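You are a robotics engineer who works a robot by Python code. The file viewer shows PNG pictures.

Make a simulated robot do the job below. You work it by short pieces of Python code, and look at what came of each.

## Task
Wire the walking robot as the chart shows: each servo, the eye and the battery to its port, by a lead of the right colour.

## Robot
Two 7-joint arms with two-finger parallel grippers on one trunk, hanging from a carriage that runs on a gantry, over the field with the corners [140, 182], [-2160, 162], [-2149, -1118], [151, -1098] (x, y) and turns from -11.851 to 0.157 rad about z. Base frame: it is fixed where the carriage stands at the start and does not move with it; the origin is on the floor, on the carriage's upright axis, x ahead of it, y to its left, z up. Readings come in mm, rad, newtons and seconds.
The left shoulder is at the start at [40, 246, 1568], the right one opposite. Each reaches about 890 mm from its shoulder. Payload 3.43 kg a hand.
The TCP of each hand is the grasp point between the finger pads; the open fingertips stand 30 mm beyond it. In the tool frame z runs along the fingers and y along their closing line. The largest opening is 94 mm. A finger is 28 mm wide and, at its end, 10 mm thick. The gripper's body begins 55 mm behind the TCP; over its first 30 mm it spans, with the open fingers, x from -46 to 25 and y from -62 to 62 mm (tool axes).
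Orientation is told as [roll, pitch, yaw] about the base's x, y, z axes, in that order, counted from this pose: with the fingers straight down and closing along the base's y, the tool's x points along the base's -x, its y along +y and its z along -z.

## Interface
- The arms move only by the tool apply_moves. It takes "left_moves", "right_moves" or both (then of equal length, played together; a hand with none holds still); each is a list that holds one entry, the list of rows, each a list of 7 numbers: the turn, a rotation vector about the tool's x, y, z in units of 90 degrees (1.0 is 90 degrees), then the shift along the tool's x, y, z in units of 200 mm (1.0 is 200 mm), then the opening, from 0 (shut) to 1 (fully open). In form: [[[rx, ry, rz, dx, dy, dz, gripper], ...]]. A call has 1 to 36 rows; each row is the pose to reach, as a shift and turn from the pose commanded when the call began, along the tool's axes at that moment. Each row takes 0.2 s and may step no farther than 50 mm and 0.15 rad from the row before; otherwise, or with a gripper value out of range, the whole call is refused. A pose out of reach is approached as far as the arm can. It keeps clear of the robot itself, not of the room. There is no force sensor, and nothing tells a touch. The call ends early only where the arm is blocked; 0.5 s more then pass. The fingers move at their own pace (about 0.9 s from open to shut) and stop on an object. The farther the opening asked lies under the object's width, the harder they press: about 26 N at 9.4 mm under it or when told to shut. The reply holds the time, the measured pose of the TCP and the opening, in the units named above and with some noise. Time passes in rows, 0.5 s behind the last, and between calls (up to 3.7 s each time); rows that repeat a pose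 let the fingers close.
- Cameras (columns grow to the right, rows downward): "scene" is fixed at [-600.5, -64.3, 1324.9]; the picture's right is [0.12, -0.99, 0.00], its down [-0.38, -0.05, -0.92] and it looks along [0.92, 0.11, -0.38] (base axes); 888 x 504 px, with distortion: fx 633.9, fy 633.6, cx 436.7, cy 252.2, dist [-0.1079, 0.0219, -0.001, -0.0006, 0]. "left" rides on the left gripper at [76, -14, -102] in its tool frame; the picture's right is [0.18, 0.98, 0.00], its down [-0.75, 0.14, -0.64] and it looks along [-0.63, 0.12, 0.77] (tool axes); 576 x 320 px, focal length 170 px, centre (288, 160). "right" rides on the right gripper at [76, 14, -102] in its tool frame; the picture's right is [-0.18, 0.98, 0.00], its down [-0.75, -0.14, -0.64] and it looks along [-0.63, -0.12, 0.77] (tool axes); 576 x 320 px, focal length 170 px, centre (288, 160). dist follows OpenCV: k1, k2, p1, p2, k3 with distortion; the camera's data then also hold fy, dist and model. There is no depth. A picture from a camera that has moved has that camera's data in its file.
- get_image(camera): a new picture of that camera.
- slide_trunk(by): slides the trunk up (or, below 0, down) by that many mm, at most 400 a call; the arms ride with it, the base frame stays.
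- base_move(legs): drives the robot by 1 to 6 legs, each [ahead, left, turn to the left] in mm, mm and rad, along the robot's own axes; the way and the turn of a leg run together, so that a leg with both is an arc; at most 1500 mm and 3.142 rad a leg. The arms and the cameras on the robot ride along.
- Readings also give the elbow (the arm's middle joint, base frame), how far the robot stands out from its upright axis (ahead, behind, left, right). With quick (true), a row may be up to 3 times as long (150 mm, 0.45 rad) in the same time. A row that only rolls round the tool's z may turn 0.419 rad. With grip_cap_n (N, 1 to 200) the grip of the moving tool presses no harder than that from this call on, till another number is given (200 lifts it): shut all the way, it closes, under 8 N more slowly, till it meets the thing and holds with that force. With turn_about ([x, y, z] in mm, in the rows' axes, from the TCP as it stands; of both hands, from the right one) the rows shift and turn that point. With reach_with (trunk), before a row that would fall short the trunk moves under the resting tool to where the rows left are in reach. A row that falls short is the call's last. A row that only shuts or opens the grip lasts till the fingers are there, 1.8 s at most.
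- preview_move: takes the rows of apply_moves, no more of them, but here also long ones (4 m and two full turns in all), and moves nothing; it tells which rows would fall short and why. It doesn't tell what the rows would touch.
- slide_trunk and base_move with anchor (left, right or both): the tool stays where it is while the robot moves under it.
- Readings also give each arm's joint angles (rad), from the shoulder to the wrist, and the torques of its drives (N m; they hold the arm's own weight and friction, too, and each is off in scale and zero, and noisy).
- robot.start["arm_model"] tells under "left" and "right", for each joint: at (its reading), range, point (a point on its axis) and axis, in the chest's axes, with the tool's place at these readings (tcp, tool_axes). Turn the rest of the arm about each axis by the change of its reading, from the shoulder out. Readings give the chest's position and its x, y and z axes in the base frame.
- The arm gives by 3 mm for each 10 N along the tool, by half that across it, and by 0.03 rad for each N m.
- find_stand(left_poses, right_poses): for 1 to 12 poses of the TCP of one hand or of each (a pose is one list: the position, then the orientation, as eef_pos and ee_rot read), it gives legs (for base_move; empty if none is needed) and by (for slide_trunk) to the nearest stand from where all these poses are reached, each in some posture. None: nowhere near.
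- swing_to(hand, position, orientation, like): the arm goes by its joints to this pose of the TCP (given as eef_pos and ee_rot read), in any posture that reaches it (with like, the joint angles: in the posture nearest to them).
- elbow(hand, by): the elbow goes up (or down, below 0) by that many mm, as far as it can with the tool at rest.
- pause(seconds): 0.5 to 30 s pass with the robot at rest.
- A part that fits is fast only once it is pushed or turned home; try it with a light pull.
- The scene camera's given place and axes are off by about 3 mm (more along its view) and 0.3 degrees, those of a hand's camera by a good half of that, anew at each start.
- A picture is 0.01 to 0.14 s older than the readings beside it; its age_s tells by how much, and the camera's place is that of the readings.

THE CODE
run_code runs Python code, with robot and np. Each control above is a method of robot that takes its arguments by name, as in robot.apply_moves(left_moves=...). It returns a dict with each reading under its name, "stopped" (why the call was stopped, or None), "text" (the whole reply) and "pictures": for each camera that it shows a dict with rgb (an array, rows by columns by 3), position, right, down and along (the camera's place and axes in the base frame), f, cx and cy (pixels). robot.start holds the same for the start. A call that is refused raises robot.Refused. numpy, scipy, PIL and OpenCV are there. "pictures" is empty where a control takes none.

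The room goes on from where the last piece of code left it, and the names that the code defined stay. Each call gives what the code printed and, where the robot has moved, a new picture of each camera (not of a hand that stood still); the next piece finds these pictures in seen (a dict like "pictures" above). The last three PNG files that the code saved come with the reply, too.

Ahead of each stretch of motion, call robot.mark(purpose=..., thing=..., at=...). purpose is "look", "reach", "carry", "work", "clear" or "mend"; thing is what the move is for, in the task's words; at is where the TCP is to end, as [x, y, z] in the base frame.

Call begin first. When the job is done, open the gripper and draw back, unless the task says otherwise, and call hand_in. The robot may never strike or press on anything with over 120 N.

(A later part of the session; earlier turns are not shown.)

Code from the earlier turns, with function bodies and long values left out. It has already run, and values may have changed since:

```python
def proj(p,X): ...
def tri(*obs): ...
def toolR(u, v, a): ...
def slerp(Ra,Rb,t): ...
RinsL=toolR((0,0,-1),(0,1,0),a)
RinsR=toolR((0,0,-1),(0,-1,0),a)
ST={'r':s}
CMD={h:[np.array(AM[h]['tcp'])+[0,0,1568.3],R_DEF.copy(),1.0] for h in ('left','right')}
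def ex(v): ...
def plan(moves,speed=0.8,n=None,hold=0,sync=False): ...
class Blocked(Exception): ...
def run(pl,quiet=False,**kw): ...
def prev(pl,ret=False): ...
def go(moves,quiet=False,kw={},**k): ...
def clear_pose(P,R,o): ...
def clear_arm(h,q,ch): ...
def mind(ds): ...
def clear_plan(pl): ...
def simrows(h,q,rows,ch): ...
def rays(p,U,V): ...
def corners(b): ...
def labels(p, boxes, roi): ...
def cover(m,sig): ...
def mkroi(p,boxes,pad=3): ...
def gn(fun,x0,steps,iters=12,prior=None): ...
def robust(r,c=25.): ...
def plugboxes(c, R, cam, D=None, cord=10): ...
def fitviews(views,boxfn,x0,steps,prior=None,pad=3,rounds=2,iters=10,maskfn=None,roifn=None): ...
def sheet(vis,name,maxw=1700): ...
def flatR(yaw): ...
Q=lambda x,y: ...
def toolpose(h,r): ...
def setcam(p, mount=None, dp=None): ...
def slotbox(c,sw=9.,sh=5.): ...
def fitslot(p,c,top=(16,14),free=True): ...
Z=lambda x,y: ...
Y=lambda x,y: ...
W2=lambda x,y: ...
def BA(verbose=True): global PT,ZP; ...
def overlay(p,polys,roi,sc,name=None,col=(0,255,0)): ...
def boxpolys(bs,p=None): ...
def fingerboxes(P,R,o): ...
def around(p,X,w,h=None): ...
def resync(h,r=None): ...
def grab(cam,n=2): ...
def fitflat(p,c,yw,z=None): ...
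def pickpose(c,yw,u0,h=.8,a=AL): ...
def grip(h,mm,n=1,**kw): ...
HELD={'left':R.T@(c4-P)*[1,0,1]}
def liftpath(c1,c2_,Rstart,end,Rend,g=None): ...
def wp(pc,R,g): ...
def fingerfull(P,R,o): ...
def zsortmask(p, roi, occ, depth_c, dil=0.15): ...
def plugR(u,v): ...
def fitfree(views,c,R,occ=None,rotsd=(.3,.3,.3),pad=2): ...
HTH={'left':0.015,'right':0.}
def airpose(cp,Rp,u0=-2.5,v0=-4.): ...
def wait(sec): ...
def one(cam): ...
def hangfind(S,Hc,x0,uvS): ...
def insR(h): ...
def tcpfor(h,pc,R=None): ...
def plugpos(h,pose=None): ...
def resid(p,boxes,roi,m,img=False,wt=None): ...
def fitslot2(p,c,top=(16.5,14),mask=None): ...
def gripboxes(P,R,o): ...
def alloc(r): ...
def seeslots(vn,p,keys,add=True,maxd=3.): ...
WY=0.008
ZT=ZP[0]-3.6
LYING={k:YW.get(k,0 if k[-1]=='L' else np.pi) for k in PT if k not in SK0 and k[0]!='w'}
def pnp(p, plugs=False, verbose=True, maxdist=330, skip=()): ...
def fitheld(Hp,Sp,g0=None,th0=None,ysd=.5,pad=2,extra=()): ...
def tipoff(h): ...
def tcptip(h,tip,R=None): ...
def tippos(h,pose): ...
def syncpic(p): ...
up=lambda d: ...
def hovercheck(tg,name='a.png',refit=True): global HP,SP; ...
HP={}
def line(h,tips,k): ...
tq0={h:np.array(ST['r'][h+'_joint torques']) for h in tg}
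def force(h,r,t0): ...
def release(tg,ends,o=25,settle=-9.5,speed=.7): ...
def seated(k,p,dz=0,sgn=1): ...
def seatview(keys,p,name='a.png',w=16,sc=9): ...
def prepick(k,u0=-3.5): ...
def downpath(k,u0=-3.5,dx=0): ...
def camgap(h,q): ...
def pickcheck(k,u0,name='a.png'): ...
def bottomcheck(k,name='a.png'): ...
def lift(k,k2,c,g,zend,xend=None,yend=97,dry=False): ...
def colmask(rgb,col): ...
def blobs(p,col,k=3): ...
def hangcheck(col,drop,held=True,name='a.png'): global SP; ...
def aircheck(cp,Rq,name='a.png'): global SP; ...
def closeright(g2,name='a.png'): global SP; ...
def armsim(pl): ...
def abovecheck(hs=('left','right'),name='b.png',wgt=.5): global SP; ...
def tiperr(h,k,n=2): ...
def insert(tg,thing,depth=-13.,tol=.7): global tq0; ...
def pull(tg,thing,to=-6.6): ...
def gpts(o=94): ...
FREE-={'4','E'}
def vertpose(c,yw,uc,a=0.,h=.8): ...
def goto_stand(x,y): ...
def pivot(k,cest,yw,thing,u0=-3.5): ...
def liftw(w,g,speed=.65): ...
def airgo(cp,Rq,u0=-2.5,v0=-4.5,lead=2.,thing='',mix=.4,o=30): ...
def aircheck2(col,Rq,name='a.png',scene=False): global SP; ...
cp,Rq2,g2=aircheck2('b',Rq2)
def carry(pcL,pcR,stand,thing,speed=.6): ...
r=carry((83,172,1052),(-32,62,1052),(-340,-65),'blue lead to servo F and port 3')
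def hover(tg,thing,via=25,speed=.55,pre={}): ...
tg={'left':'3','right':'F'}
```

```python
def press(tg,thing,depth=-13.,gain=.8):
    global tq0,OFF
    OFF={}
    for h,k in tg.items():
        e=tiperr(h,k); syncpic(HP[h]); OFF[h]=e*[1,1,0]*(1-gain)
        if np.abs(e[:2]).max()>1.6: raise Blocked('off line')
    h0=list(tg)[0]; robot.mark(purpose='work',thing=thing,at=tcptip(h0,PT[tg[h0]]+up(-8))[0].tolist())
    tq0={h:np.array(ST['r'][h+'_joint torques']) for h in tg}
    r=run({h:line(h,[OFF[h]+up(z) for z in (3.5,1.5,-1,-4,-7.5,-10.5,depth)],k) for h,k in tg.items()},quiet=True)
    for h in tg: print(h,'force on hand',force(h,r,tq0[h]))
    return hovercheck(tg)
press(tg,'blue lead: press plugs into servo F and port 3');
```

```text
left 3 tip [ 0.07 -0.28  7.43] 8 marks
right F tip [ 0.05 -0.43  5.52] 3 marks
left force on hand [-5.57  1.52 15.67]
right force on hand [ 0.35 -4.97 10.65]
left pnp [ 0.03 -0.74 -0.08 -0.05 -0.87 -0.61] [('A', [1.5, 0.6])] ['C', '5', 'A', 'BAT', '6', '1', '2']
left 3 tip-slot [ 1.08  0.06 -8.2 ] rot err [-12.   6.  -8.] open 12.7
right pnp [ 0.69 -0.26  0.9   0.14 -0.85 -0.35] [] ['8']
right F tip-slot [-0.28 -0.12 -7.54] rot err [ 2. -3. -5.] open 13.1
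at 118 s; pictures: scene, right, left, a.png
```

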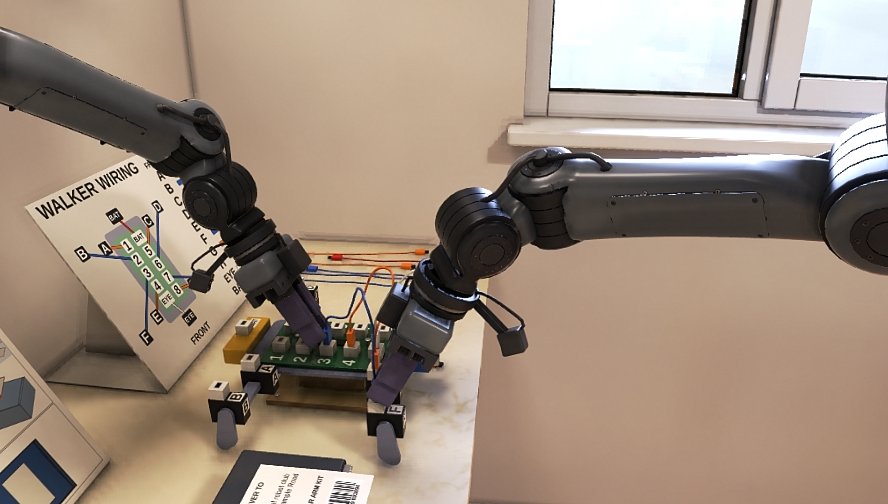

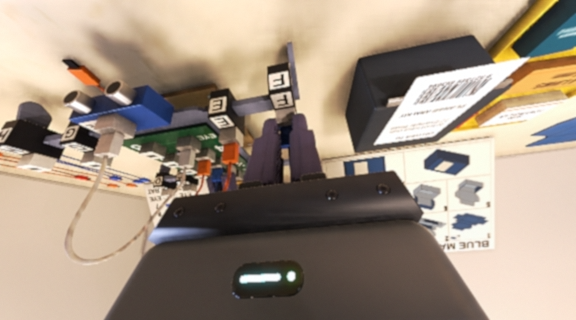

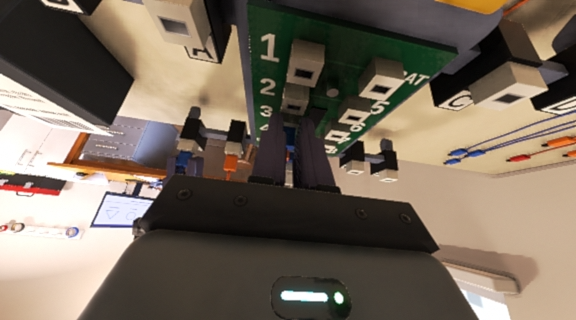

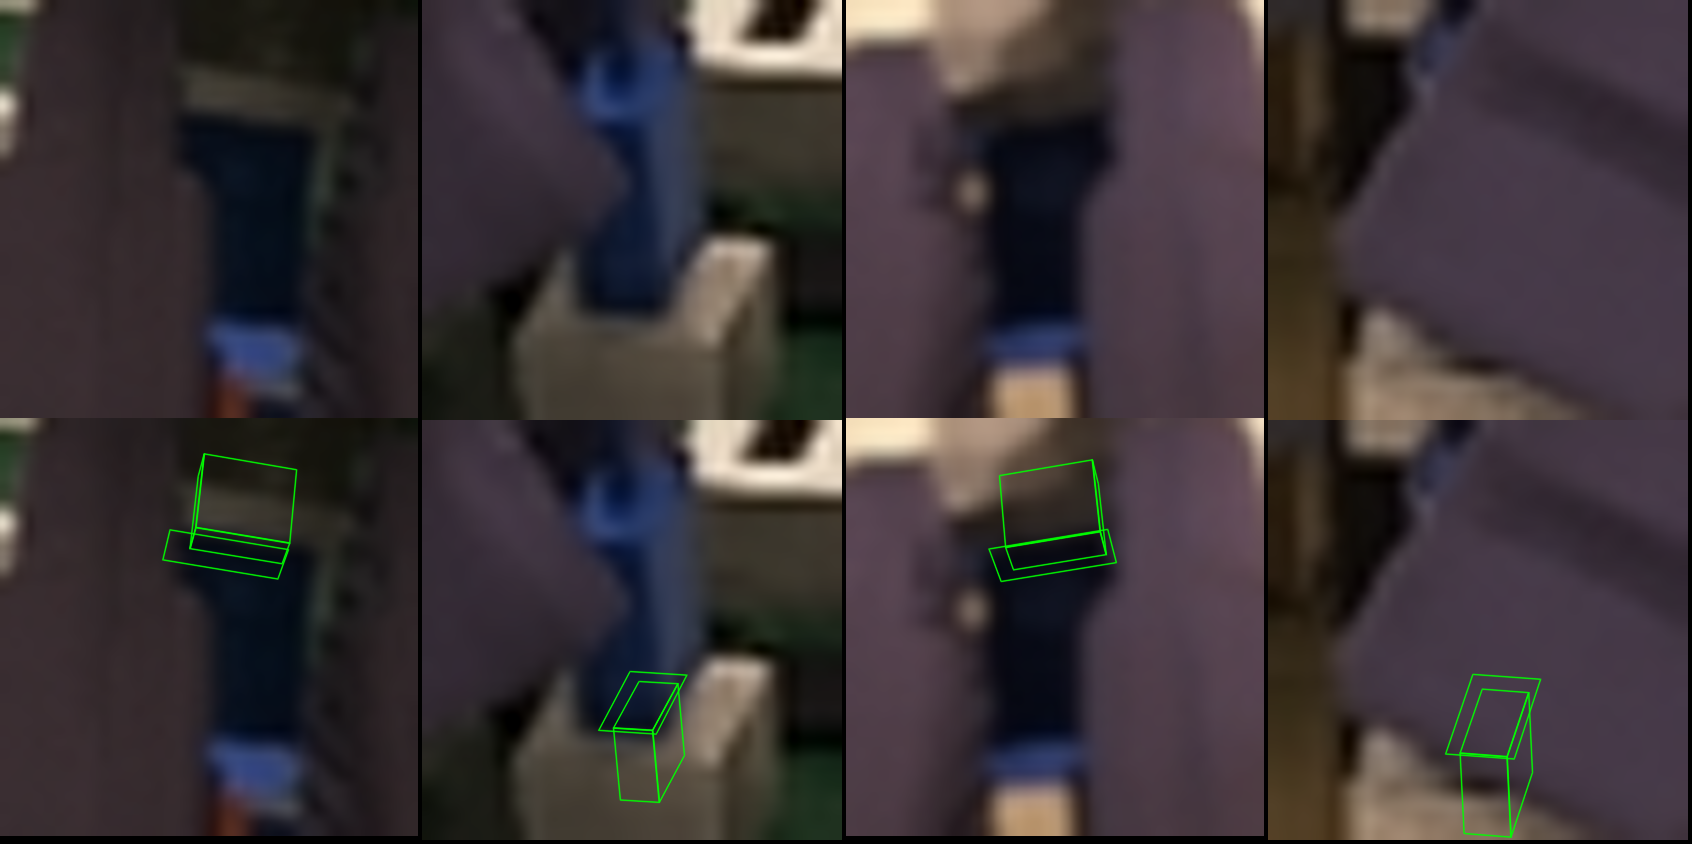

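```python
r=run({'right':line('right',[(0,0,-14.2),(0,0,-15)],'F')},quiet=True); print(force('right',r,tq0['right'])); e=tiperr('right','F')
def pull(tg,thing,to=-6.):
    h0=list(tg)[0]; robot.mark(purpose='work',thing=thing,at=tcptip(h0,PT[tg[h0]]+up(to))[0].tolist())
    r=run({h:line(h,[OFF[h]+up(-9.5),OFF[h]+up(to)],k) for h,k in tg.items()},quiet=True); ok=True
    for h,k in tg.items():
        f=force(h,r,tq0[h]); e=tiperr(h,k); print('   pull force',f); ok&=(f[2]<-1. and e[2]<-6.6)
    return ok
print(pull(tg,'blue lead: light pull on both plugs'))
```

```text
[-1.32 -7.89 17.96]
right F tip [-0.13 -0.04 -7.67] 1 marks
left 3 tip [ 1.12  0.06 -8.35] 7 marks
   pull force [ 1.43 -1.71 -6.58]
right F tip [-0.66 -0.07 -7.38] 1 marks
   pull force [ 3.5   3.69 -6.33]
True
at 119 s; pictures: scene
```

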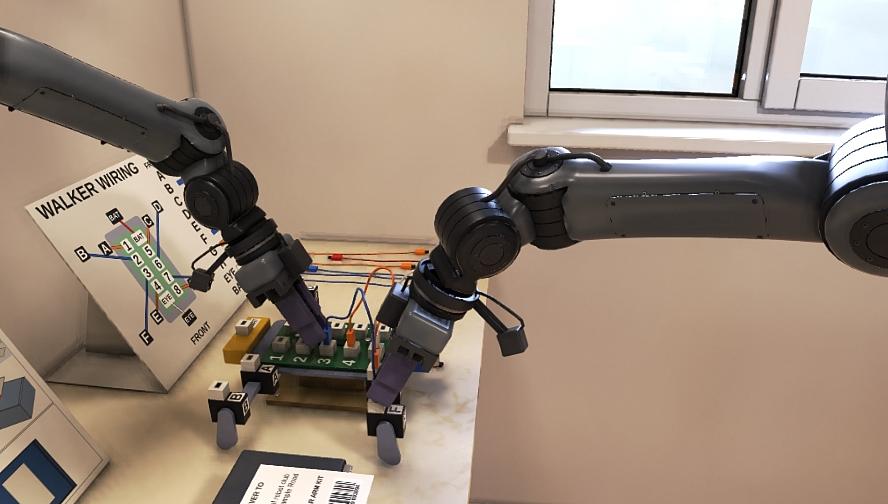

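```python
robot.mark(purpose='clear',thing='blue lead',at=[83,235,1010])
r=release(tg,{'left':[((83,235,1010),RinsL,28)],'right':[((-10,-50,1010),RinsR,30)]}); FREE-={'3','F'}; print(r['stands out'])
SA=grab('scene',3); seatview(['3','F','4','E'],SA)
Lp=grab('left',2); pnp(Lp); LYING['o4L']=-.27
print(PT['o4L'],PT['o4R'])
def dbox(P,R,o):
    # gap between the hand and servo D with its socket and foot
    X=[]
    for b in fingerfull(P,R,o)+[(P+R@[.5,0,-80],R,np.array([24.5,62,25.])),(P+R@[-35,0,-80],R,np.array([11,62,21.]))]:
        g=np.stack(np.meshgrid(*[np.linspace(-1,1,n) for n in (7,15,9)]),-1).reshape(-1,3); X.append(b[0]+(g*b[2])@b[1].T)
    X=np.vstack(X); box=lambda lo,hi:np.linalg.norm(np.maximum(np.maximum(np.array(lo)-X,X-np.array(hi)),0),axis=1).min()
    return [round(box(*b),1) for b in (((241.5,251,894),(261.5,268.5,909.5)),((239,227,864),(264,269.5,895)),((263,232,826),(270,256,890)),((178,213,864),(202,255,909.5)),((55,270,865),(152,303,909.5)))]
for a_,uc,yw in [(-6,12,-.15),(-8,12,-.2),(-8,13,-.15),(-10,13,-.2),(-12,12,-.2)]:
    Pv,Rv=vertpose(PT['o4L'],yw,uc,np.radians(a_),h=1.); print(a_,uc,yw,dbox(Pv,Rv,26),round(clear_pose(Pv,Rv,26)['chart']),'c1 at',(Pv+Rv@[-14,0,30]-PT['o4L']))
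```

```text
left [  84.4  235.7 1010.7] err [1.4 0.7 0.7] rot err [ 4.  2. -3.] open 28.8 q [0.632, 1.026, -1.059, 1.532, -1.056, 0.084, 0.276] el [-166.4, 455.2, 1353.0]
right [ -11.7  -51.7 1010.9] err [-1.7 -1.7  0.9] rot err [ 3.  1. -1.] open 29.0 q [0.391, 0.45, -0.977, 1.794, -1.112, -0.635, 0.641] el [-158.6, -437.8, 1215.9]
t 121.7 chest [-334.0, -65.7, 1503.2] stopped None
[467.0, 94.0, 598.0, 448.0]
left pnp [-0.09 -0.39 -0.79 -1.02  0.01 -0.93] [('A', [0.3, -0.1])] ['C', '5', 'A', 'BAT', '6', '1', 'D', '7', '2']
[234.43 281.19 823.85] [171.14  39.29 823.85]
-6 12 -0.15 [np.float64(5.0), np.float64(8.0), np.float64(19.9), np.float64(9.2), np.float64(19.0)] 36 c1 at [-0.29 -1.9   0.33]
-8 12 -0.2 [np.float64(6.3), np.float64(8.0), np.float64(19.4), np.float64(13.7), np.float64(19.3)] 30 c1 at [-0.37 -1.83  1.3 ]
-8 13 -0.15 [np.float64(6.7), np.float64(10.5), np.float64(21.7), np.float64(13.5), np.float64(19.9)] 29 c1 at [-0.13 -0.85  1.3 ]
-10 13 -0.2 [np.float64(8.1), np.float64(10.1), np.float64(20.8), np.float64(18.2), np.float64(20.8)] 23 c1 at [-0.16 -0.77  2.27]
-12 12 -0.2 [np.float64(9.7), np.float64(10.1), np.float64(20.0), np.float64(20.9), np.float64(21.9)] 19 c1 at [-0.34 -1.66  3.23]
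at 122 s; pictures: scene, right, left, a.png
```

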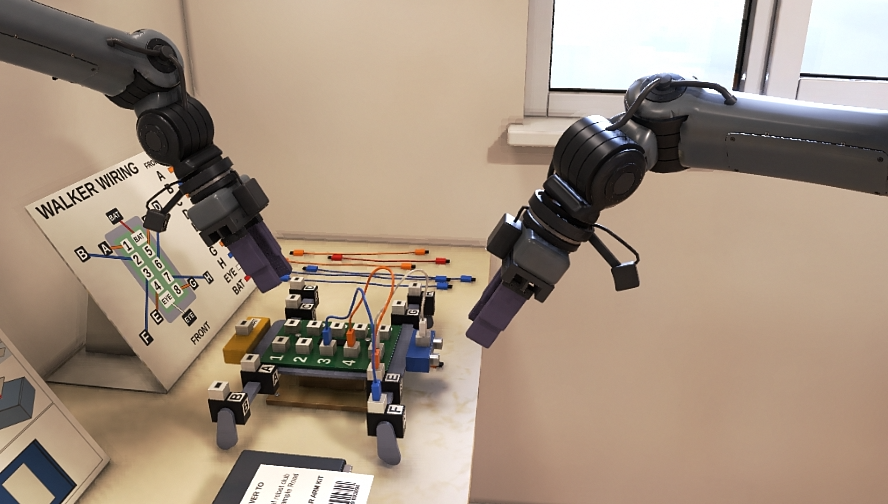

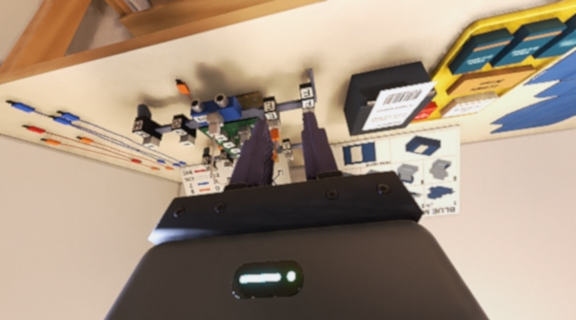

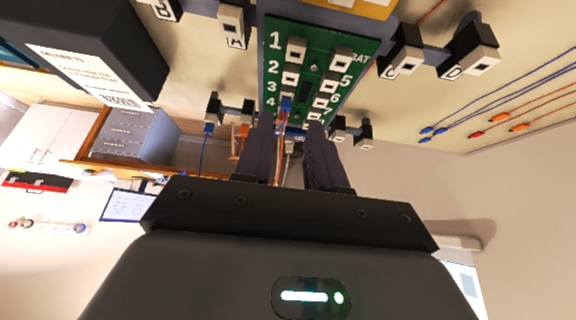

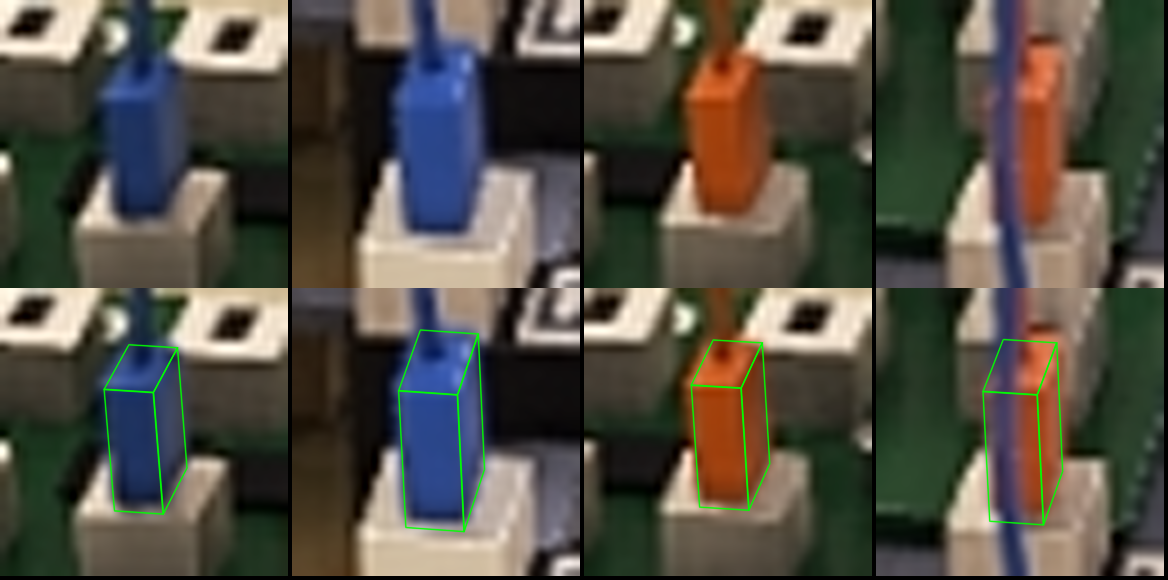

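```python
def seatfit(k,views):
    R0_=plugR((0,0,-1),flatR(WY)[:,1])
    def bf(x,p):
        R=R0_@ex([x[3],0,x[4]]); c=PT[k]+x[:3]-R[:,1]*10
        sock=(PT[k]+up(-7),flatR(WY),np.array([9.8,8.6,7.]),'sock')
        return [sock]+[b for b in plugboxes(c,R,p['position'],cord=3) if b[3]!='nose']
    def rf(x,p): return bf(x,p)[1:]
    x,sd,e,v=fitviews(views,bf,[0,0,0,0,0],[.3,.3,.3,.02,.02],prior=lambda x:np.r_[x[:2]*60,x[3:]*600],pad=2,rounds=2,roifn=rf); print(k,x,sd[2].round(2),round(e,1)); return v
Rq_=grab('right',3); pnp(Rq_,True)
vis=[]
for k in ('3','4','F','eye'): vis+=seatfit(k,[SA])
vis+=seatfit('F',[Rq_])+seatfit('F',[Lp])+seatfit('3',[Lp])
sheet(vis,'a.png')
```

```text
no landmarks
3 [ 0.08 -0.14 -0.72 -0.01  0.02] 0.37 10.9
4 [ 0.03 -0.15 -0.4  -0.04 -0.01] 0.43 11.8
F [ 0.04 -0.22  0.27 -0.03 -0.04] 0.44 11.6
eye [ 0.08 -0.01 -0.03 -0.01 -0.04] 0.48 13.2
F [ 0.03  0.   -2.97 -0.   -0.  ] 1.1 3.3
F [ 0.34 -0.17  0.08 -0.06  0.04] 0.28 8.6
3 [ 0.56  0.02  0.75 -0.11  0.01] 0.4 10.1
at 122 s; pictures: a.png
```

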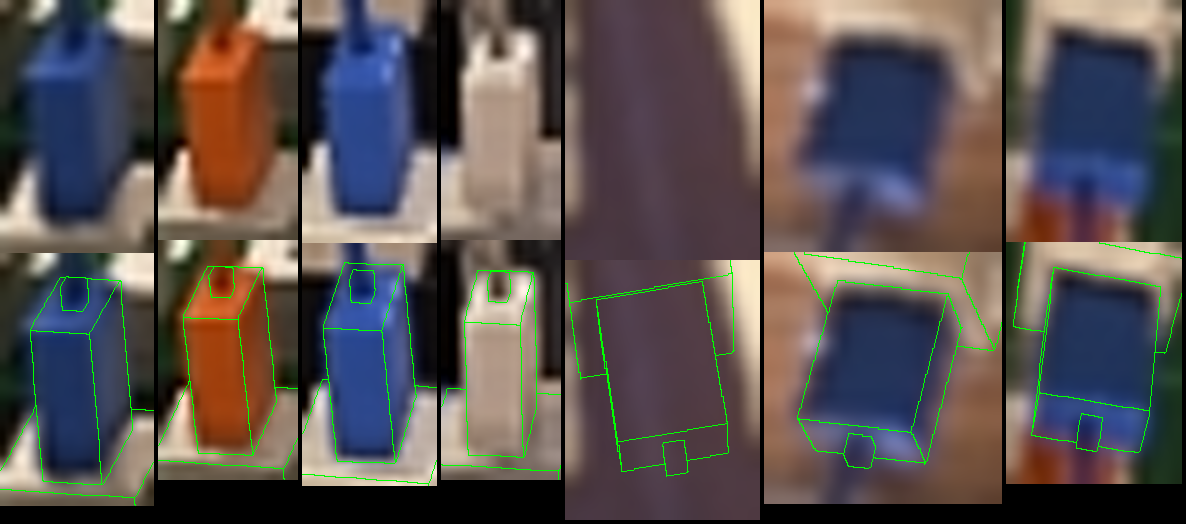

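```python
Pv,Rv=vertpose(PT['o4L'],-.17,13.,np.radians(-8),h=1.)
robot.mark(purpose='reach',thing='orange lead under the legs',at=Pv.tolist())
r=goto_stand(-80,-85); resync('left'); resync('right')
pl=plan({'left':[((250,300,965),slerp(RinsL,Rv,.8),28),(Pv+[0,7,45],Rv,27)],'right':[((330,-50,950),RinsR,32)]},speed=.6)
t=prev(pl); print(clear_plan(pl),armsim(pl),t,np.min([dbox(P,R,28) for P,R,o in pl['left']],0)); assert 'every row' in t and 'short' not in t
r=run(pl); print(r['stands out'])
p=grab('left',3); HP['left']=p; pnp(p,True,maxdist=300); c,yw,v=fitflat(p,PT['o4L'],LYING['o4L']); print(c,yw,PT['o4L'])
sheet(v+[overlay(p,[],around(p,c,80,60),5)],'a.png')
```

```text
left [ 342.7  217.4 1009.3] err [ 2.57  2.34 -0.8 ] rot err [ 4.  3. -4.] open 28.8 q [0.63, 1.025, -1.059, 1.532, -1.056, 0.084, 0.276] el [92.6, 439.2, 1350.7]
right [ 245.2  -71.3 1011.4] err [-1.9  -1.37  1.3 ] rot err [ 3.  1. -1.] open 29.0 q [0.391, 0.45, -0.977, 1.796, -1.114, -0.637, 0.642] el [99.7, -454.9, 1220.4]
t 123.9 chest [-76.9, -85.6, 1503.3] stopped None
[[1.0, 0.0003, 0.0001], [-0.0003, 1.0, 0.0], [-0.0001, 0.0, 1.0]]
{'left': {'table': 46, 'wallx': 242, 'wally': 158, 'sill': 314, 'walker': 12, 'chart': 43}, 'right': {'table': 98, 'wallx': 248, 'wally': 608, 'sill': 176, 'walker': 72, 'chart': 422}} {'left': ([0.44, 1.1, -1.22, 1.54, -0.83, -0.27, 0.02], [51.0, 448.0, 1344.0], 173), 'right': ([0.52, 0.28, -1.01, 1.33, -0.98, -0.5, 0.38], [142.0, -400.0, 1222.0], 161)} every row is in reach [13.6 13.7 27.6 36.4 50.8]
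left [236.5 304.7 899.2] err [-0.83 -0.42  1.29] rot err [ 2. -2. -3.] open 26.8 q [0.429, 1.096, -1.197, 1.552, -0.84, -0.278, 0.021] el [47.8, 450.5, 1341.7]
right [331.5 -48.8 948.3] err [ 1.5  1.2 -1.7] rot err [ 6. -2.  4.] open 32.0 q [0.517, 0.281, -1.011, 1.323, -0.979, -0.496, 0.367] el [144.0, -398.3, 1220.5]
t 127.1 chest [-76.5, -85.5, 1503.3] stopped None
[475.0, 94.0, 607.0, 398.0]
left pnp [ 0.23  0.86 -0.59  0.45  0.16 -0.09] [('o4L', [0.2, -0.5])] ['b1L', 'b3L', 'o4L']
[234.25 280.57 823.85] -0.2557373113712116 [234.43 281.19 823.85]
at 127 s; pictures: scene, right, left, a.png
```

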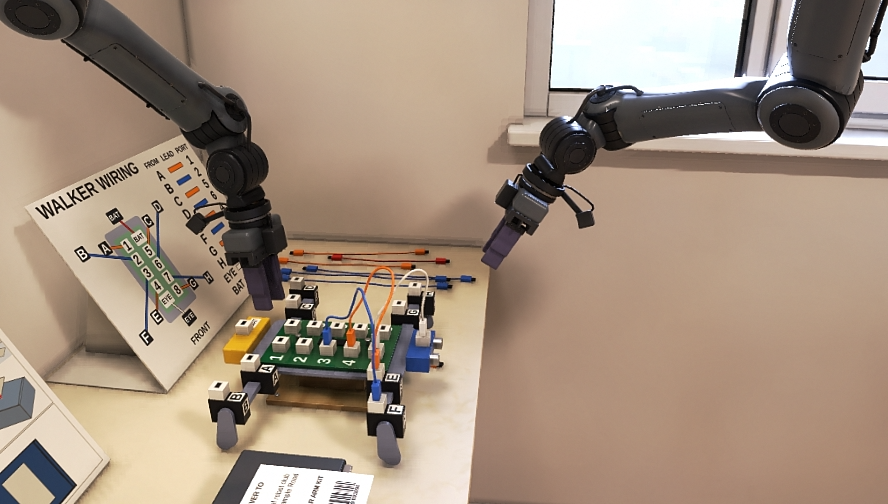

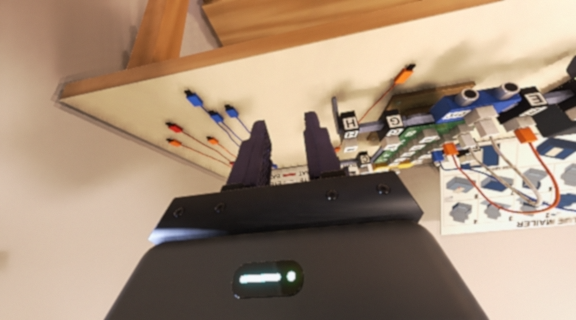

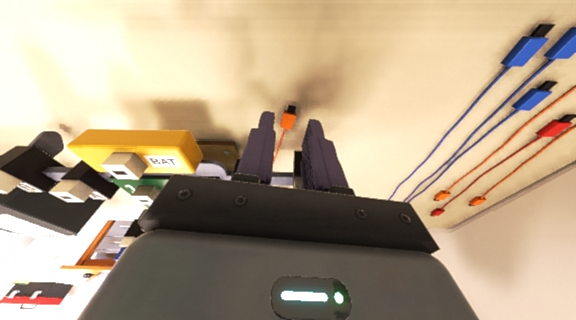

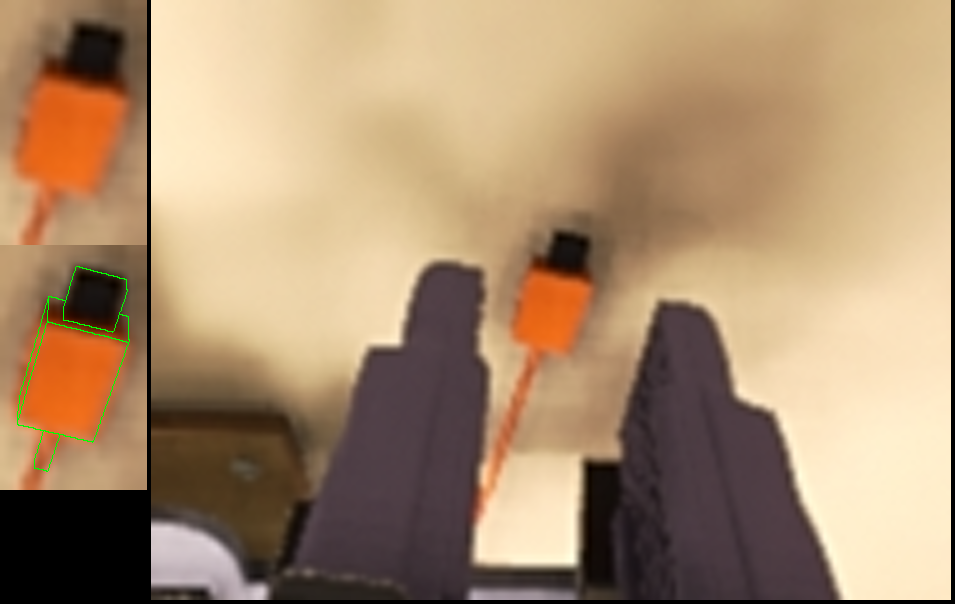

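```python
syncpic(HP['left']); PT['o4L']=c; Pv,Rv=vertpose(c,-.22,12.5,np.radians(-8),h=1.1); print(dbox(Pv,Rv,26))
r=go({'left':[(Pv+[0,2,14],Rv,26),(Pv,Rv,26)]},speed=.3,quiet=True); r=grip('left',0); print(r['left_opening']); assert 11<r['left_opening']<15
gv=Rv.T@(c-Pv); Ry=lambda y:toolR(flatR(y)[:,1],(0,0,1),np.radians(-8)); z=c[2]+.6
w=[wp((246,294,z),Ry(-.3),gv)+(0,),wp((300,297,z),Ry(-.3),gv)+(0,),wp((366,297,z-.3),Ry(-.12),gv)+(0,)]
pl=plan({'left':w},speed=.3); print(clear_plan(pl),np.min([dbox(P,R,13) for P,R,o in pl['left']],0),prev(pl))
assert clear_plan(pl)['left']['chart']>8
robot.mark(purpose='carry',thing='orange lead out from under the legs',at=w[-1][0].tolist())
r=run(pl); LYING.pop('o4R')
p=grab('left',2); SP=grab('scene',2); pr_=grab('right',2)
sheet([overlay(p,[],(130,40,400,200),3.5),overlay(pr_,[],(260,40,460,180),4)],'a.png')
```

```text
[np.float64(6.3), np.float64(7.2), np.float64(18.6), np.float64(14.1), np.float64(19.1)]
13.0
{'left': {'table': 1, 'wallx': 206, 'wally': 151, 'sill': 369, 'walker': 2, 'chart': 15}} [ 6.8 10.4 22.3 16.3 20. ] every row is in reach
left [367.7 313.3 853. ] err [-0.3  -0.26 -0.31] rot err [-7.  1.  1.] open 12.9 q [0.679, 0.691, -1.213, 0.808, -0.942, -0.124, -0.216] el [148.1, 355.3, 1291.3]
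t 132.2 chest [-76.6, -85.4, 1503.3] stopped None
at 132 s; pictures: scene, left, a.png
```

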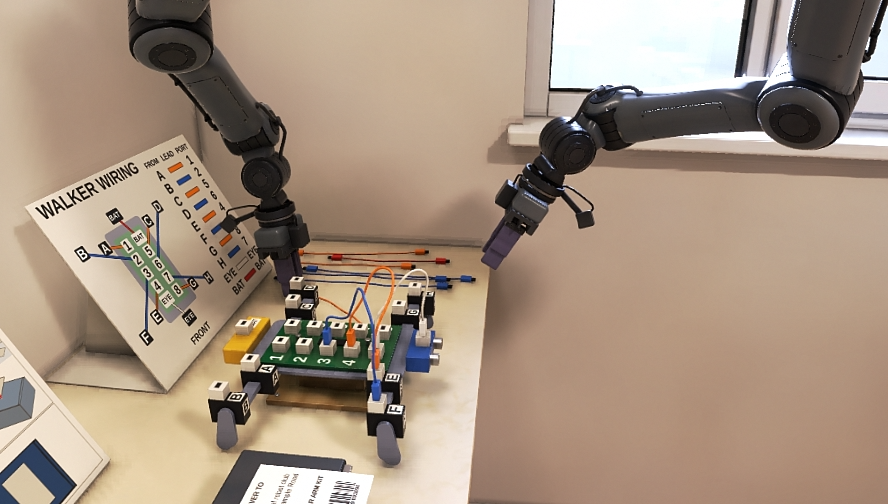

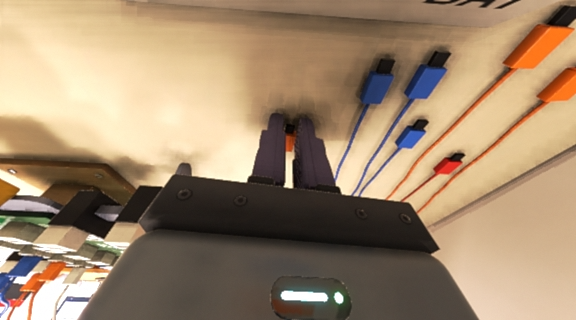

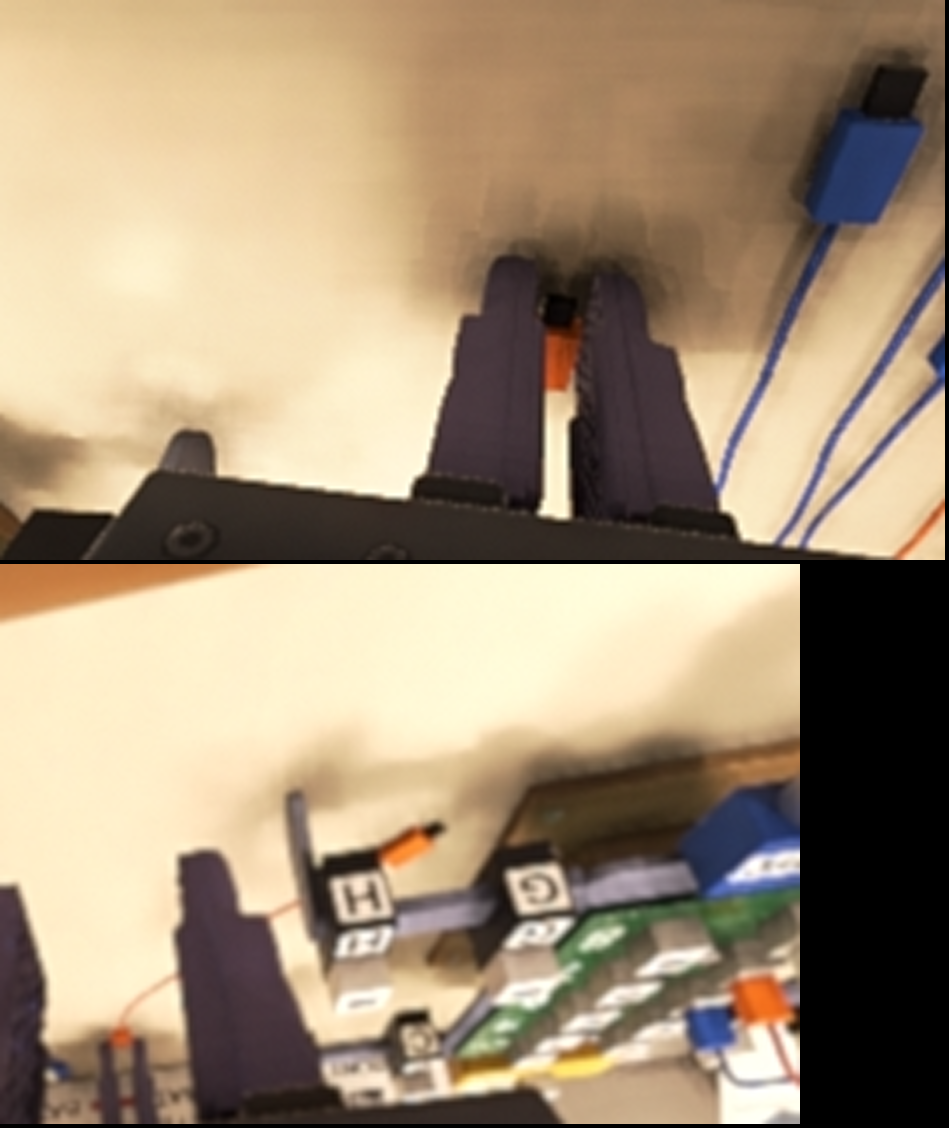

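```python
P,R=toolpose('left',ST['r']); cest=P+R@(gv*[1,0,1]); print(cest)
def pivot(k,cest,yw,thing,u0=-3.5):
    resync('left'); P0,R0=CMD['left'][:2]
    Pe,Re=pickpose(cest,yw,u0,h=3.5); c1a=P0+R0@[-14,0,30]; c1b=Pe+Re@[-14,0,30]; w=[]
    for t in (.15,.4,.7,1.):
        R=slerp(R0,Re,t); c1=c1a+(c1b-c1a)*t+up(3*np.sin(np.pi*t)); w.append((c1-R@[-14,0,30],R,28))
    pl=plan({'left':w},speed=.75); pl={'left':[(P,R,28/94) for P,R,o in pl['left']]}; t=prev(pl); a=armsim(pl); print(clear_plan(pl),a,t)
    if 'every row' not in t or a['left'][2]<76: raise Blocked(t)
    robot.mark(purpose='reach',thing=thing,at=Pe.tolist()); grip('left',28); run(pl); PT[k]=np.array([cest[0],cest[1],ZT+3.6]); LYING.pop(k,None)
def pickcheck(k,u0,yw0=None,name='a.png'):
    yw0=LYING.get(k,0) if yw0 is None else yw0; LYING.pop(k,None)
    p=grab('left',3); HP['left']=p; pnp(p,True,maxdist=260); c,yw,v=fitflat(p,PT[k],yw0); PT[k]=c; LYING[k]=yw; P,R=pickpose(c,yw,u0)
    print(k,c,round(yw,3),'move',P-p['tp'][0])
    fb=[np.array([P+R@[sx,sy*yy,30] for sx,yy in ((-14,13),(-14,23),(14,23),(14,13))]) for sy in (-1,1)]
    sheet(v+[overlay(p,[],around(p,c,60,45),6),overlay(p,fb,around(p,c,60,45),6)],name); return P,R
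pivot('o4L',cest+[0,1.5,0],-.15,'orange lead')
Pp,Rp_=pickcheck('o4L',-3.5,-.25); print(clear_pose(Pp,Rp_,27))
```

```text
[365.89 296.2  824.24]
{'left': {'table': 2, 'wallx': 206, 'wally': 155, 'sill': 313, 'walker': 10, 'chart': 19}} {'left': ([0.66, 0.19, -1.53, 0.51, -0.79, -1.32, 0.09], [173.0, 193.0, 1237.0], 109)} every row is in reach
left [362.6 277.1 850.4] err [ 0.07  1.63 -0.48] rot err [ 3. -3. -1.] open 28.1 q [0.667, 0.176, -1.538, 0.494, -0.794, -1.316, 0.106] el [172.4, 191.4, 1236.5]
t 136.4 chest [-76.4, -85.7, 1502.9] stopped None
left pnp [-0.14  0.01 -0.48 -0.1   0.27  0.12] [] ['b1L', 'b2L', 'b3L', 'redL']
o4L [366.14 299.84 823.85] -0.342 move [-4.14  2.91 -1.96]
{'table': 0.7999999999999545, 'wallx': 234.77652625204968, 'wally': 267.38675355084985, 'sill': 321.8584460357144, 'walker': 0.0, 'chart': 70.67351526998384}
at 136 s; pictures: scene, left, a.png
```

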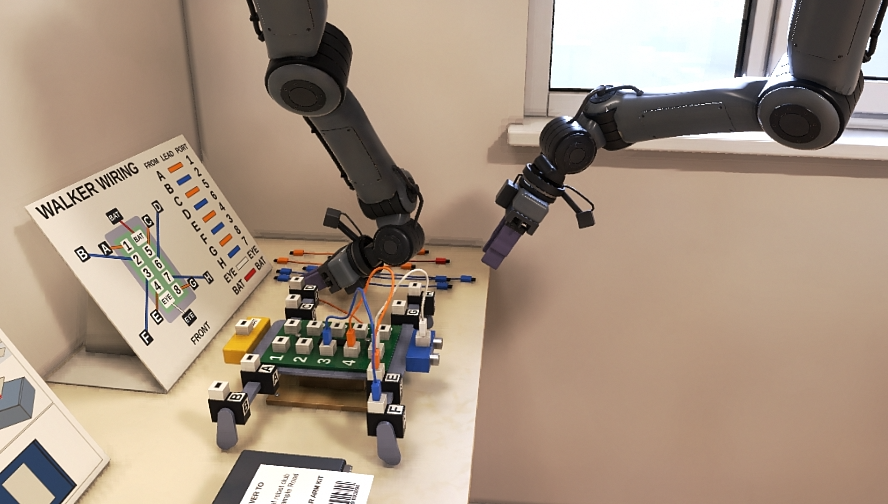

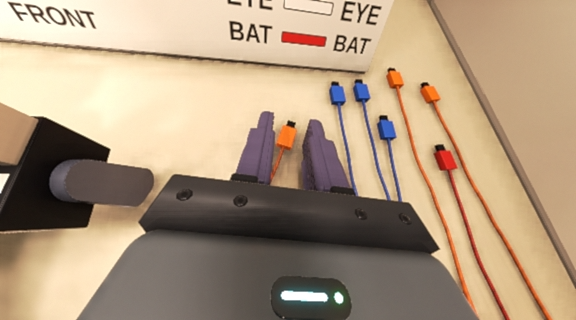

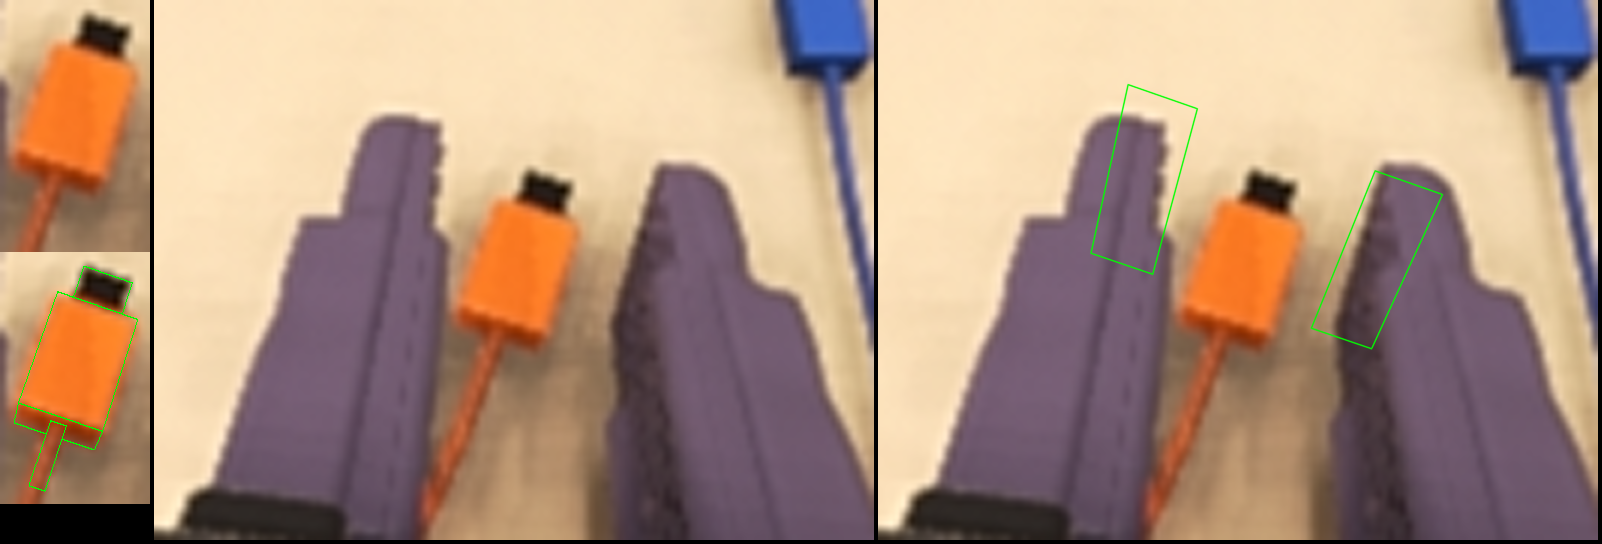

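```python
c=PT['o4L']+[-1.,0,0]; Pp,Rp_=pickpose(c,-0.17,-3.0); syncpic(HP['left']); print(clear_pose(Pp,Rp_,28))
r=run(plan({'left':[(Pp,Rp_,28)]},n=2),quiet=True); LYING.pop('o4L'); 
def bottomcheck(k,yw0,name='a.png'):
    LYING.pop(k,None)
    p=grab('left',2); HP['left']=p; pnp(p,True,maxdist=230,verbose=False); P,R=p['tp']; c,yw,v=fitflat(p,PT[k],yw0); g=R.T@(c-P)
    c1=P+R@[-14,0,30]; print('c1 height',round(c1[2]-ZT,2),'u0',round((c1-c)@flatR(yw)[:,1],2),'side',round(g[1],2),'yaw diff',round(yw-np.arctan2(-R[0,2],R[1,2]),3),'g',g)
    sheet(v+[overlay(p,[],around(p,P+R@[0,0,20],50,35),7)],name)
    if not(-1.<c1[2]-ZT<2. and abs(g[1])<3.5 and 30<g[2]<33.2): raise Blocked('bad grasp pose')
    return c,g
c,g=bottomcheck('o4L',-.34)
r=grip('left',0); print(r['left_opening']); assert 12<r['left_opening']<14; resync('left')
pl=liftw([((368,298,845),.06),((370,290,882),.4),((372,275,935),.75),((372,235,1010),1),((368,170,1070),1),((365,97,1105),1)],g+[0,0,.5],speed=.65)
robot.mark(purpose='carry',thing='orange lead',at=pl['left'][-1][0].tolist())
r=run(pl)
```

```text
{'table': 0.7999999999999545, 'wallx': 223.4113736571203, 'wally': 270.26033909885257, 'sill': 316.9518702584007, 'walker': 6.776912306838312, 'chart': 73.41857024472361}
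c1 height 1.68 u0 -1.92 side 1.5 yaw diff -0.185 g [-11.5    1.5   30.49]
13.2
28 {'left': {'table': 7, 'wallx': 206, 'wally': 170, 'sill': 244, 'walker': 9, 'chart': 77}} {'left': ([0.69, 0.89, -0.81, 1.78, -1.36, -0.07, 0.62], [127.0, 411.0, 1340.0], 110)} every row is in reach
left [ 361.7  122.6 1123.2] err [-3.3   0.15 -2.89] rot err [ 3. -5. -1.] open 13.1 q [0.763, 0.937, -0.934, 1.806, -1.279, -0.038, 0.641] el [128.8, 420.1, 1357.3]
t 144.1 chest [-75.5, -84.1, 1504.0] stopped None
at 144 s; pictures: scene, left, a.png
```

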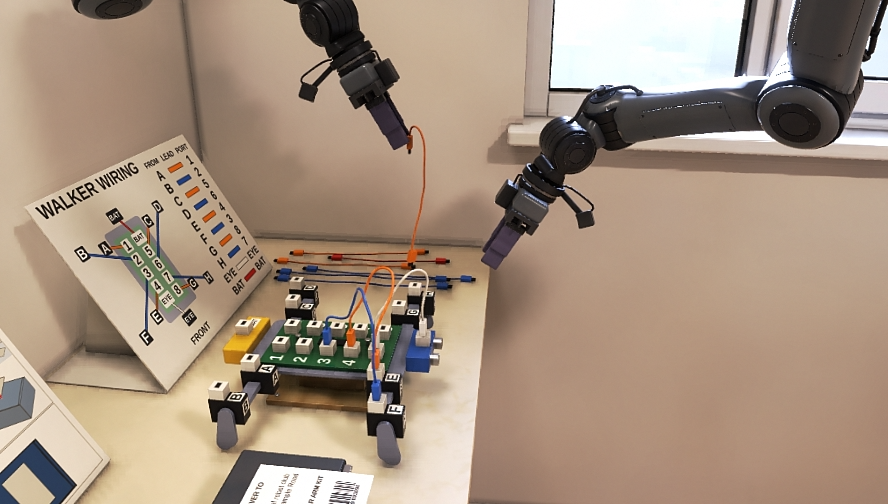

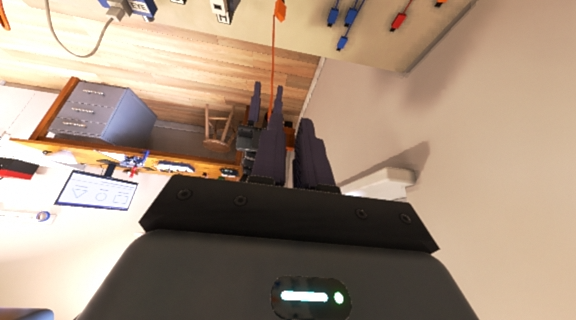

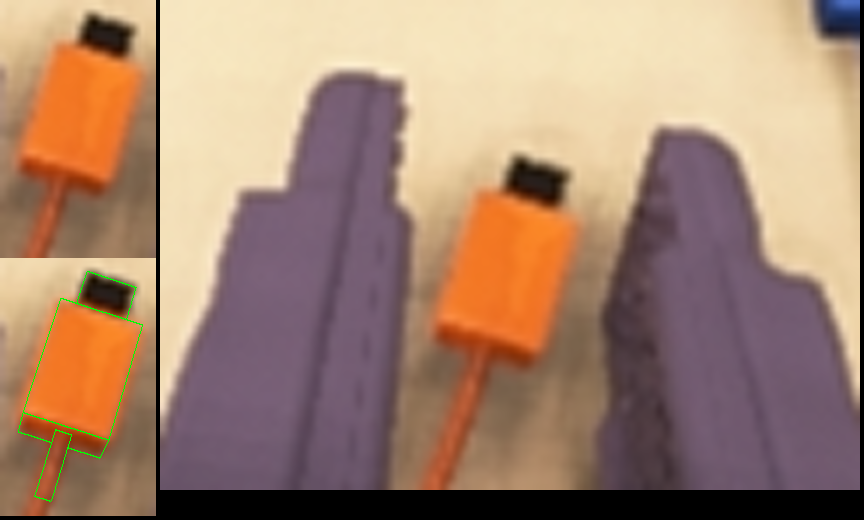

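```python
def hangfind3(col,drop,held=True,name='a.png',yaws=(0,-.7,.7)):
    global SP
    SP=grab('scene',3); Lp=grab('left',2); Rp=grab('right',3); HP['left']=Lp; HP['right']=Rp; pnp(Rp,True,maxdist=330,verbose=False); vis=[]
    if held:
        x,v=fitheld(Lp,SP); HELD['left']=x[:3].copy(); HTH['left']=x[3]; vis+=v
    pred=plugpos('left')+[0,-40,-drop]; cands=[]
    for b in blobs(SP,col):
        if np.linalg.norm(b[0]-proj(SP,pred)[0])>45: continue
        for q in (Lp,Rp):
            for b2 in blobs(q,col,3):
                c0,e=tri((SP,b[0]),(q,b2[0]))
                if np.linalg.norm(c0-pred)<55 and abs(c0[2]-pred[2])<22: cands.append((np.abs(e).sum()+.05*np.linalg.norm(c0-pred),c0))
    c0=min(cands,key=lambda t:t[0])[1]; occ=gripboxes(*Rp['tp'],ST['r']['right_opening']); views=[SP]
    for q in (Rp,Lp):
        u=proj(q,c0)[0]
        if 8<u[1]<300 and zsortmask(q,(int(u[0])-5,int(u[1])-7,int(u[0])+6,int(u[1])+8),occ,c0-30*q['along']).mean()>.7: views.append(q)
    res=[]
    for yw in yaws:
        R=plugR((0,0,-1),ex([0,0,yw])@[0,-1,0])
        x,sd,e,v=fitviews(views,lambda x,p:plugboxes(x[:3],R@ex(x[3:]),p['position'],cord=5),[*c0,0,0,0],[.4,.4,.4,.03,.06,.03],prior=lambda x:x[3:]/[.07,.5,.07]*15,pad=2,rounds=3,iters=7,maskfn=lambda p,roi:zsortmask(p,roi,occ,c0-25*p['along']))
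        Rq=R@ex(x[3:]); res.append((e,x[:3],Rq,v)); print('  try',yw,round(e,1),x[:3],'yaw',round(np.arctan2(Rq[0,2],-Rq[1,2]),2),'u',Rq[:,1])
    e,cp,Rq,v=min(res,key=lambda t:t[0])
    sheet(vis+v+[overlay(SP,[],around(SP,(cp+plugpos('left'))/2,50,95),3),overlay(Rp,[],around(Rp,cp,45),5)],name); return cp,Rq
def settle(col,maxn=4):
    last=None
    for i in range(maxn):
        p=one('scene'); u=proj(p,plugpos('left')+[0,-40,-120])[0]; m=colmask(p['rgb'],col)[int(u[1])-12:int(u[1])+12,int(u[0])-45:int(u[0])+45]; cx=np.nonzero(m)[1].mean()
        print('cord at',round(cx,2),'t',ST['r']['t'])
        if last is not None and abs(cx-last)<.5: return
        last=cx; wait(1.5)
settle('o'); cp,Rq=hangfind3('o',187)
```

```text
cord at 33.96 t 144.1
cord at 31.88 t 149.4
cord at 42.0 t 151.0
cord at 40.0 t 152.6
left held [-10.65   0.1   32.46] th 0.015 tip [-1.84  0.1  47.23] sd [0.09 0.1  0.1  0.01] 9.9
  try 0 10.0 [355.37  62.47 913.34] yaw -0.89 u [ 0.07  0.06 -1.  ]
  try -0.7 8.9 [355.56  63.49 913.13] yaw -0.9 u [ 0.06 -0.02 -1.  ]
  try 0.7 12.9 [356.33  61.03 914.83] yaw 1.15 u [-0.02  0.04 -1.  ]
at 154 s; pictures: scene, a.png
```

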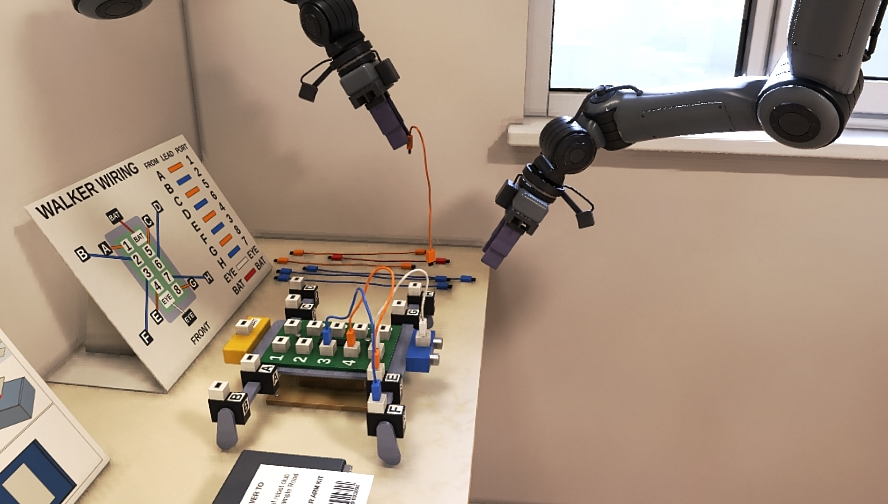

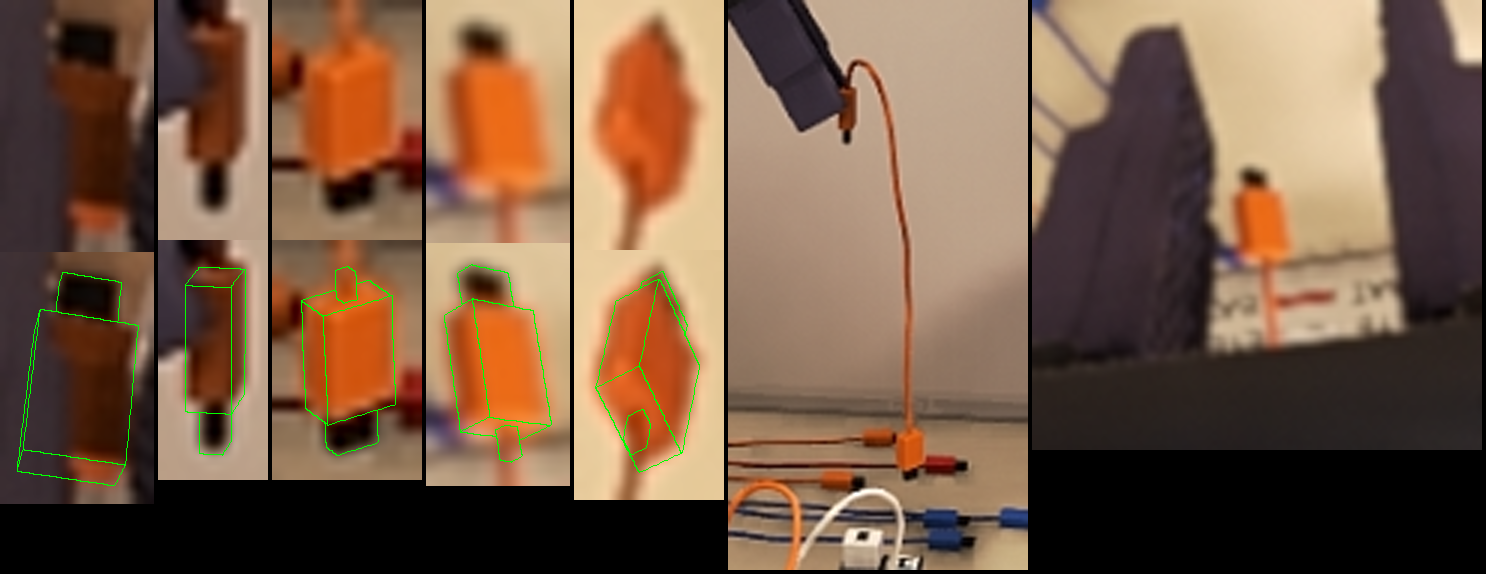

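```python
def cordx(col):
    p=one('scene'); u=proj(p,plugpos('left')+[0,-40,-130])[0]; f=p['rgb'][int(u[1])-10:int(u[1])+10,int(u[0])-45:int(u[0])+45]; m=colmask(f,col); a=np.nonzero(m)[1].mean()
    q=one('left'); m=colmask(q['rgb'][:60,255:315],col); b=np.nonzero(m)[1].mean() if m.any() else 0
    return np.array([a,b])
def settle(col,maxn=6,tol=.7,dt=2.5):
    for i in range(maxn):
        a=cordx(col); wait(.5); b=cordx(col); print('cord',a,b,'t',ST['r']['t'])
        if np.abs(a-b).max()<tol: return True
        wait(dt)
settle('o')
```

```text
cord [39.06 34.35] [39.   33.94] t 154.6
at 155 s; pictures: scene
```

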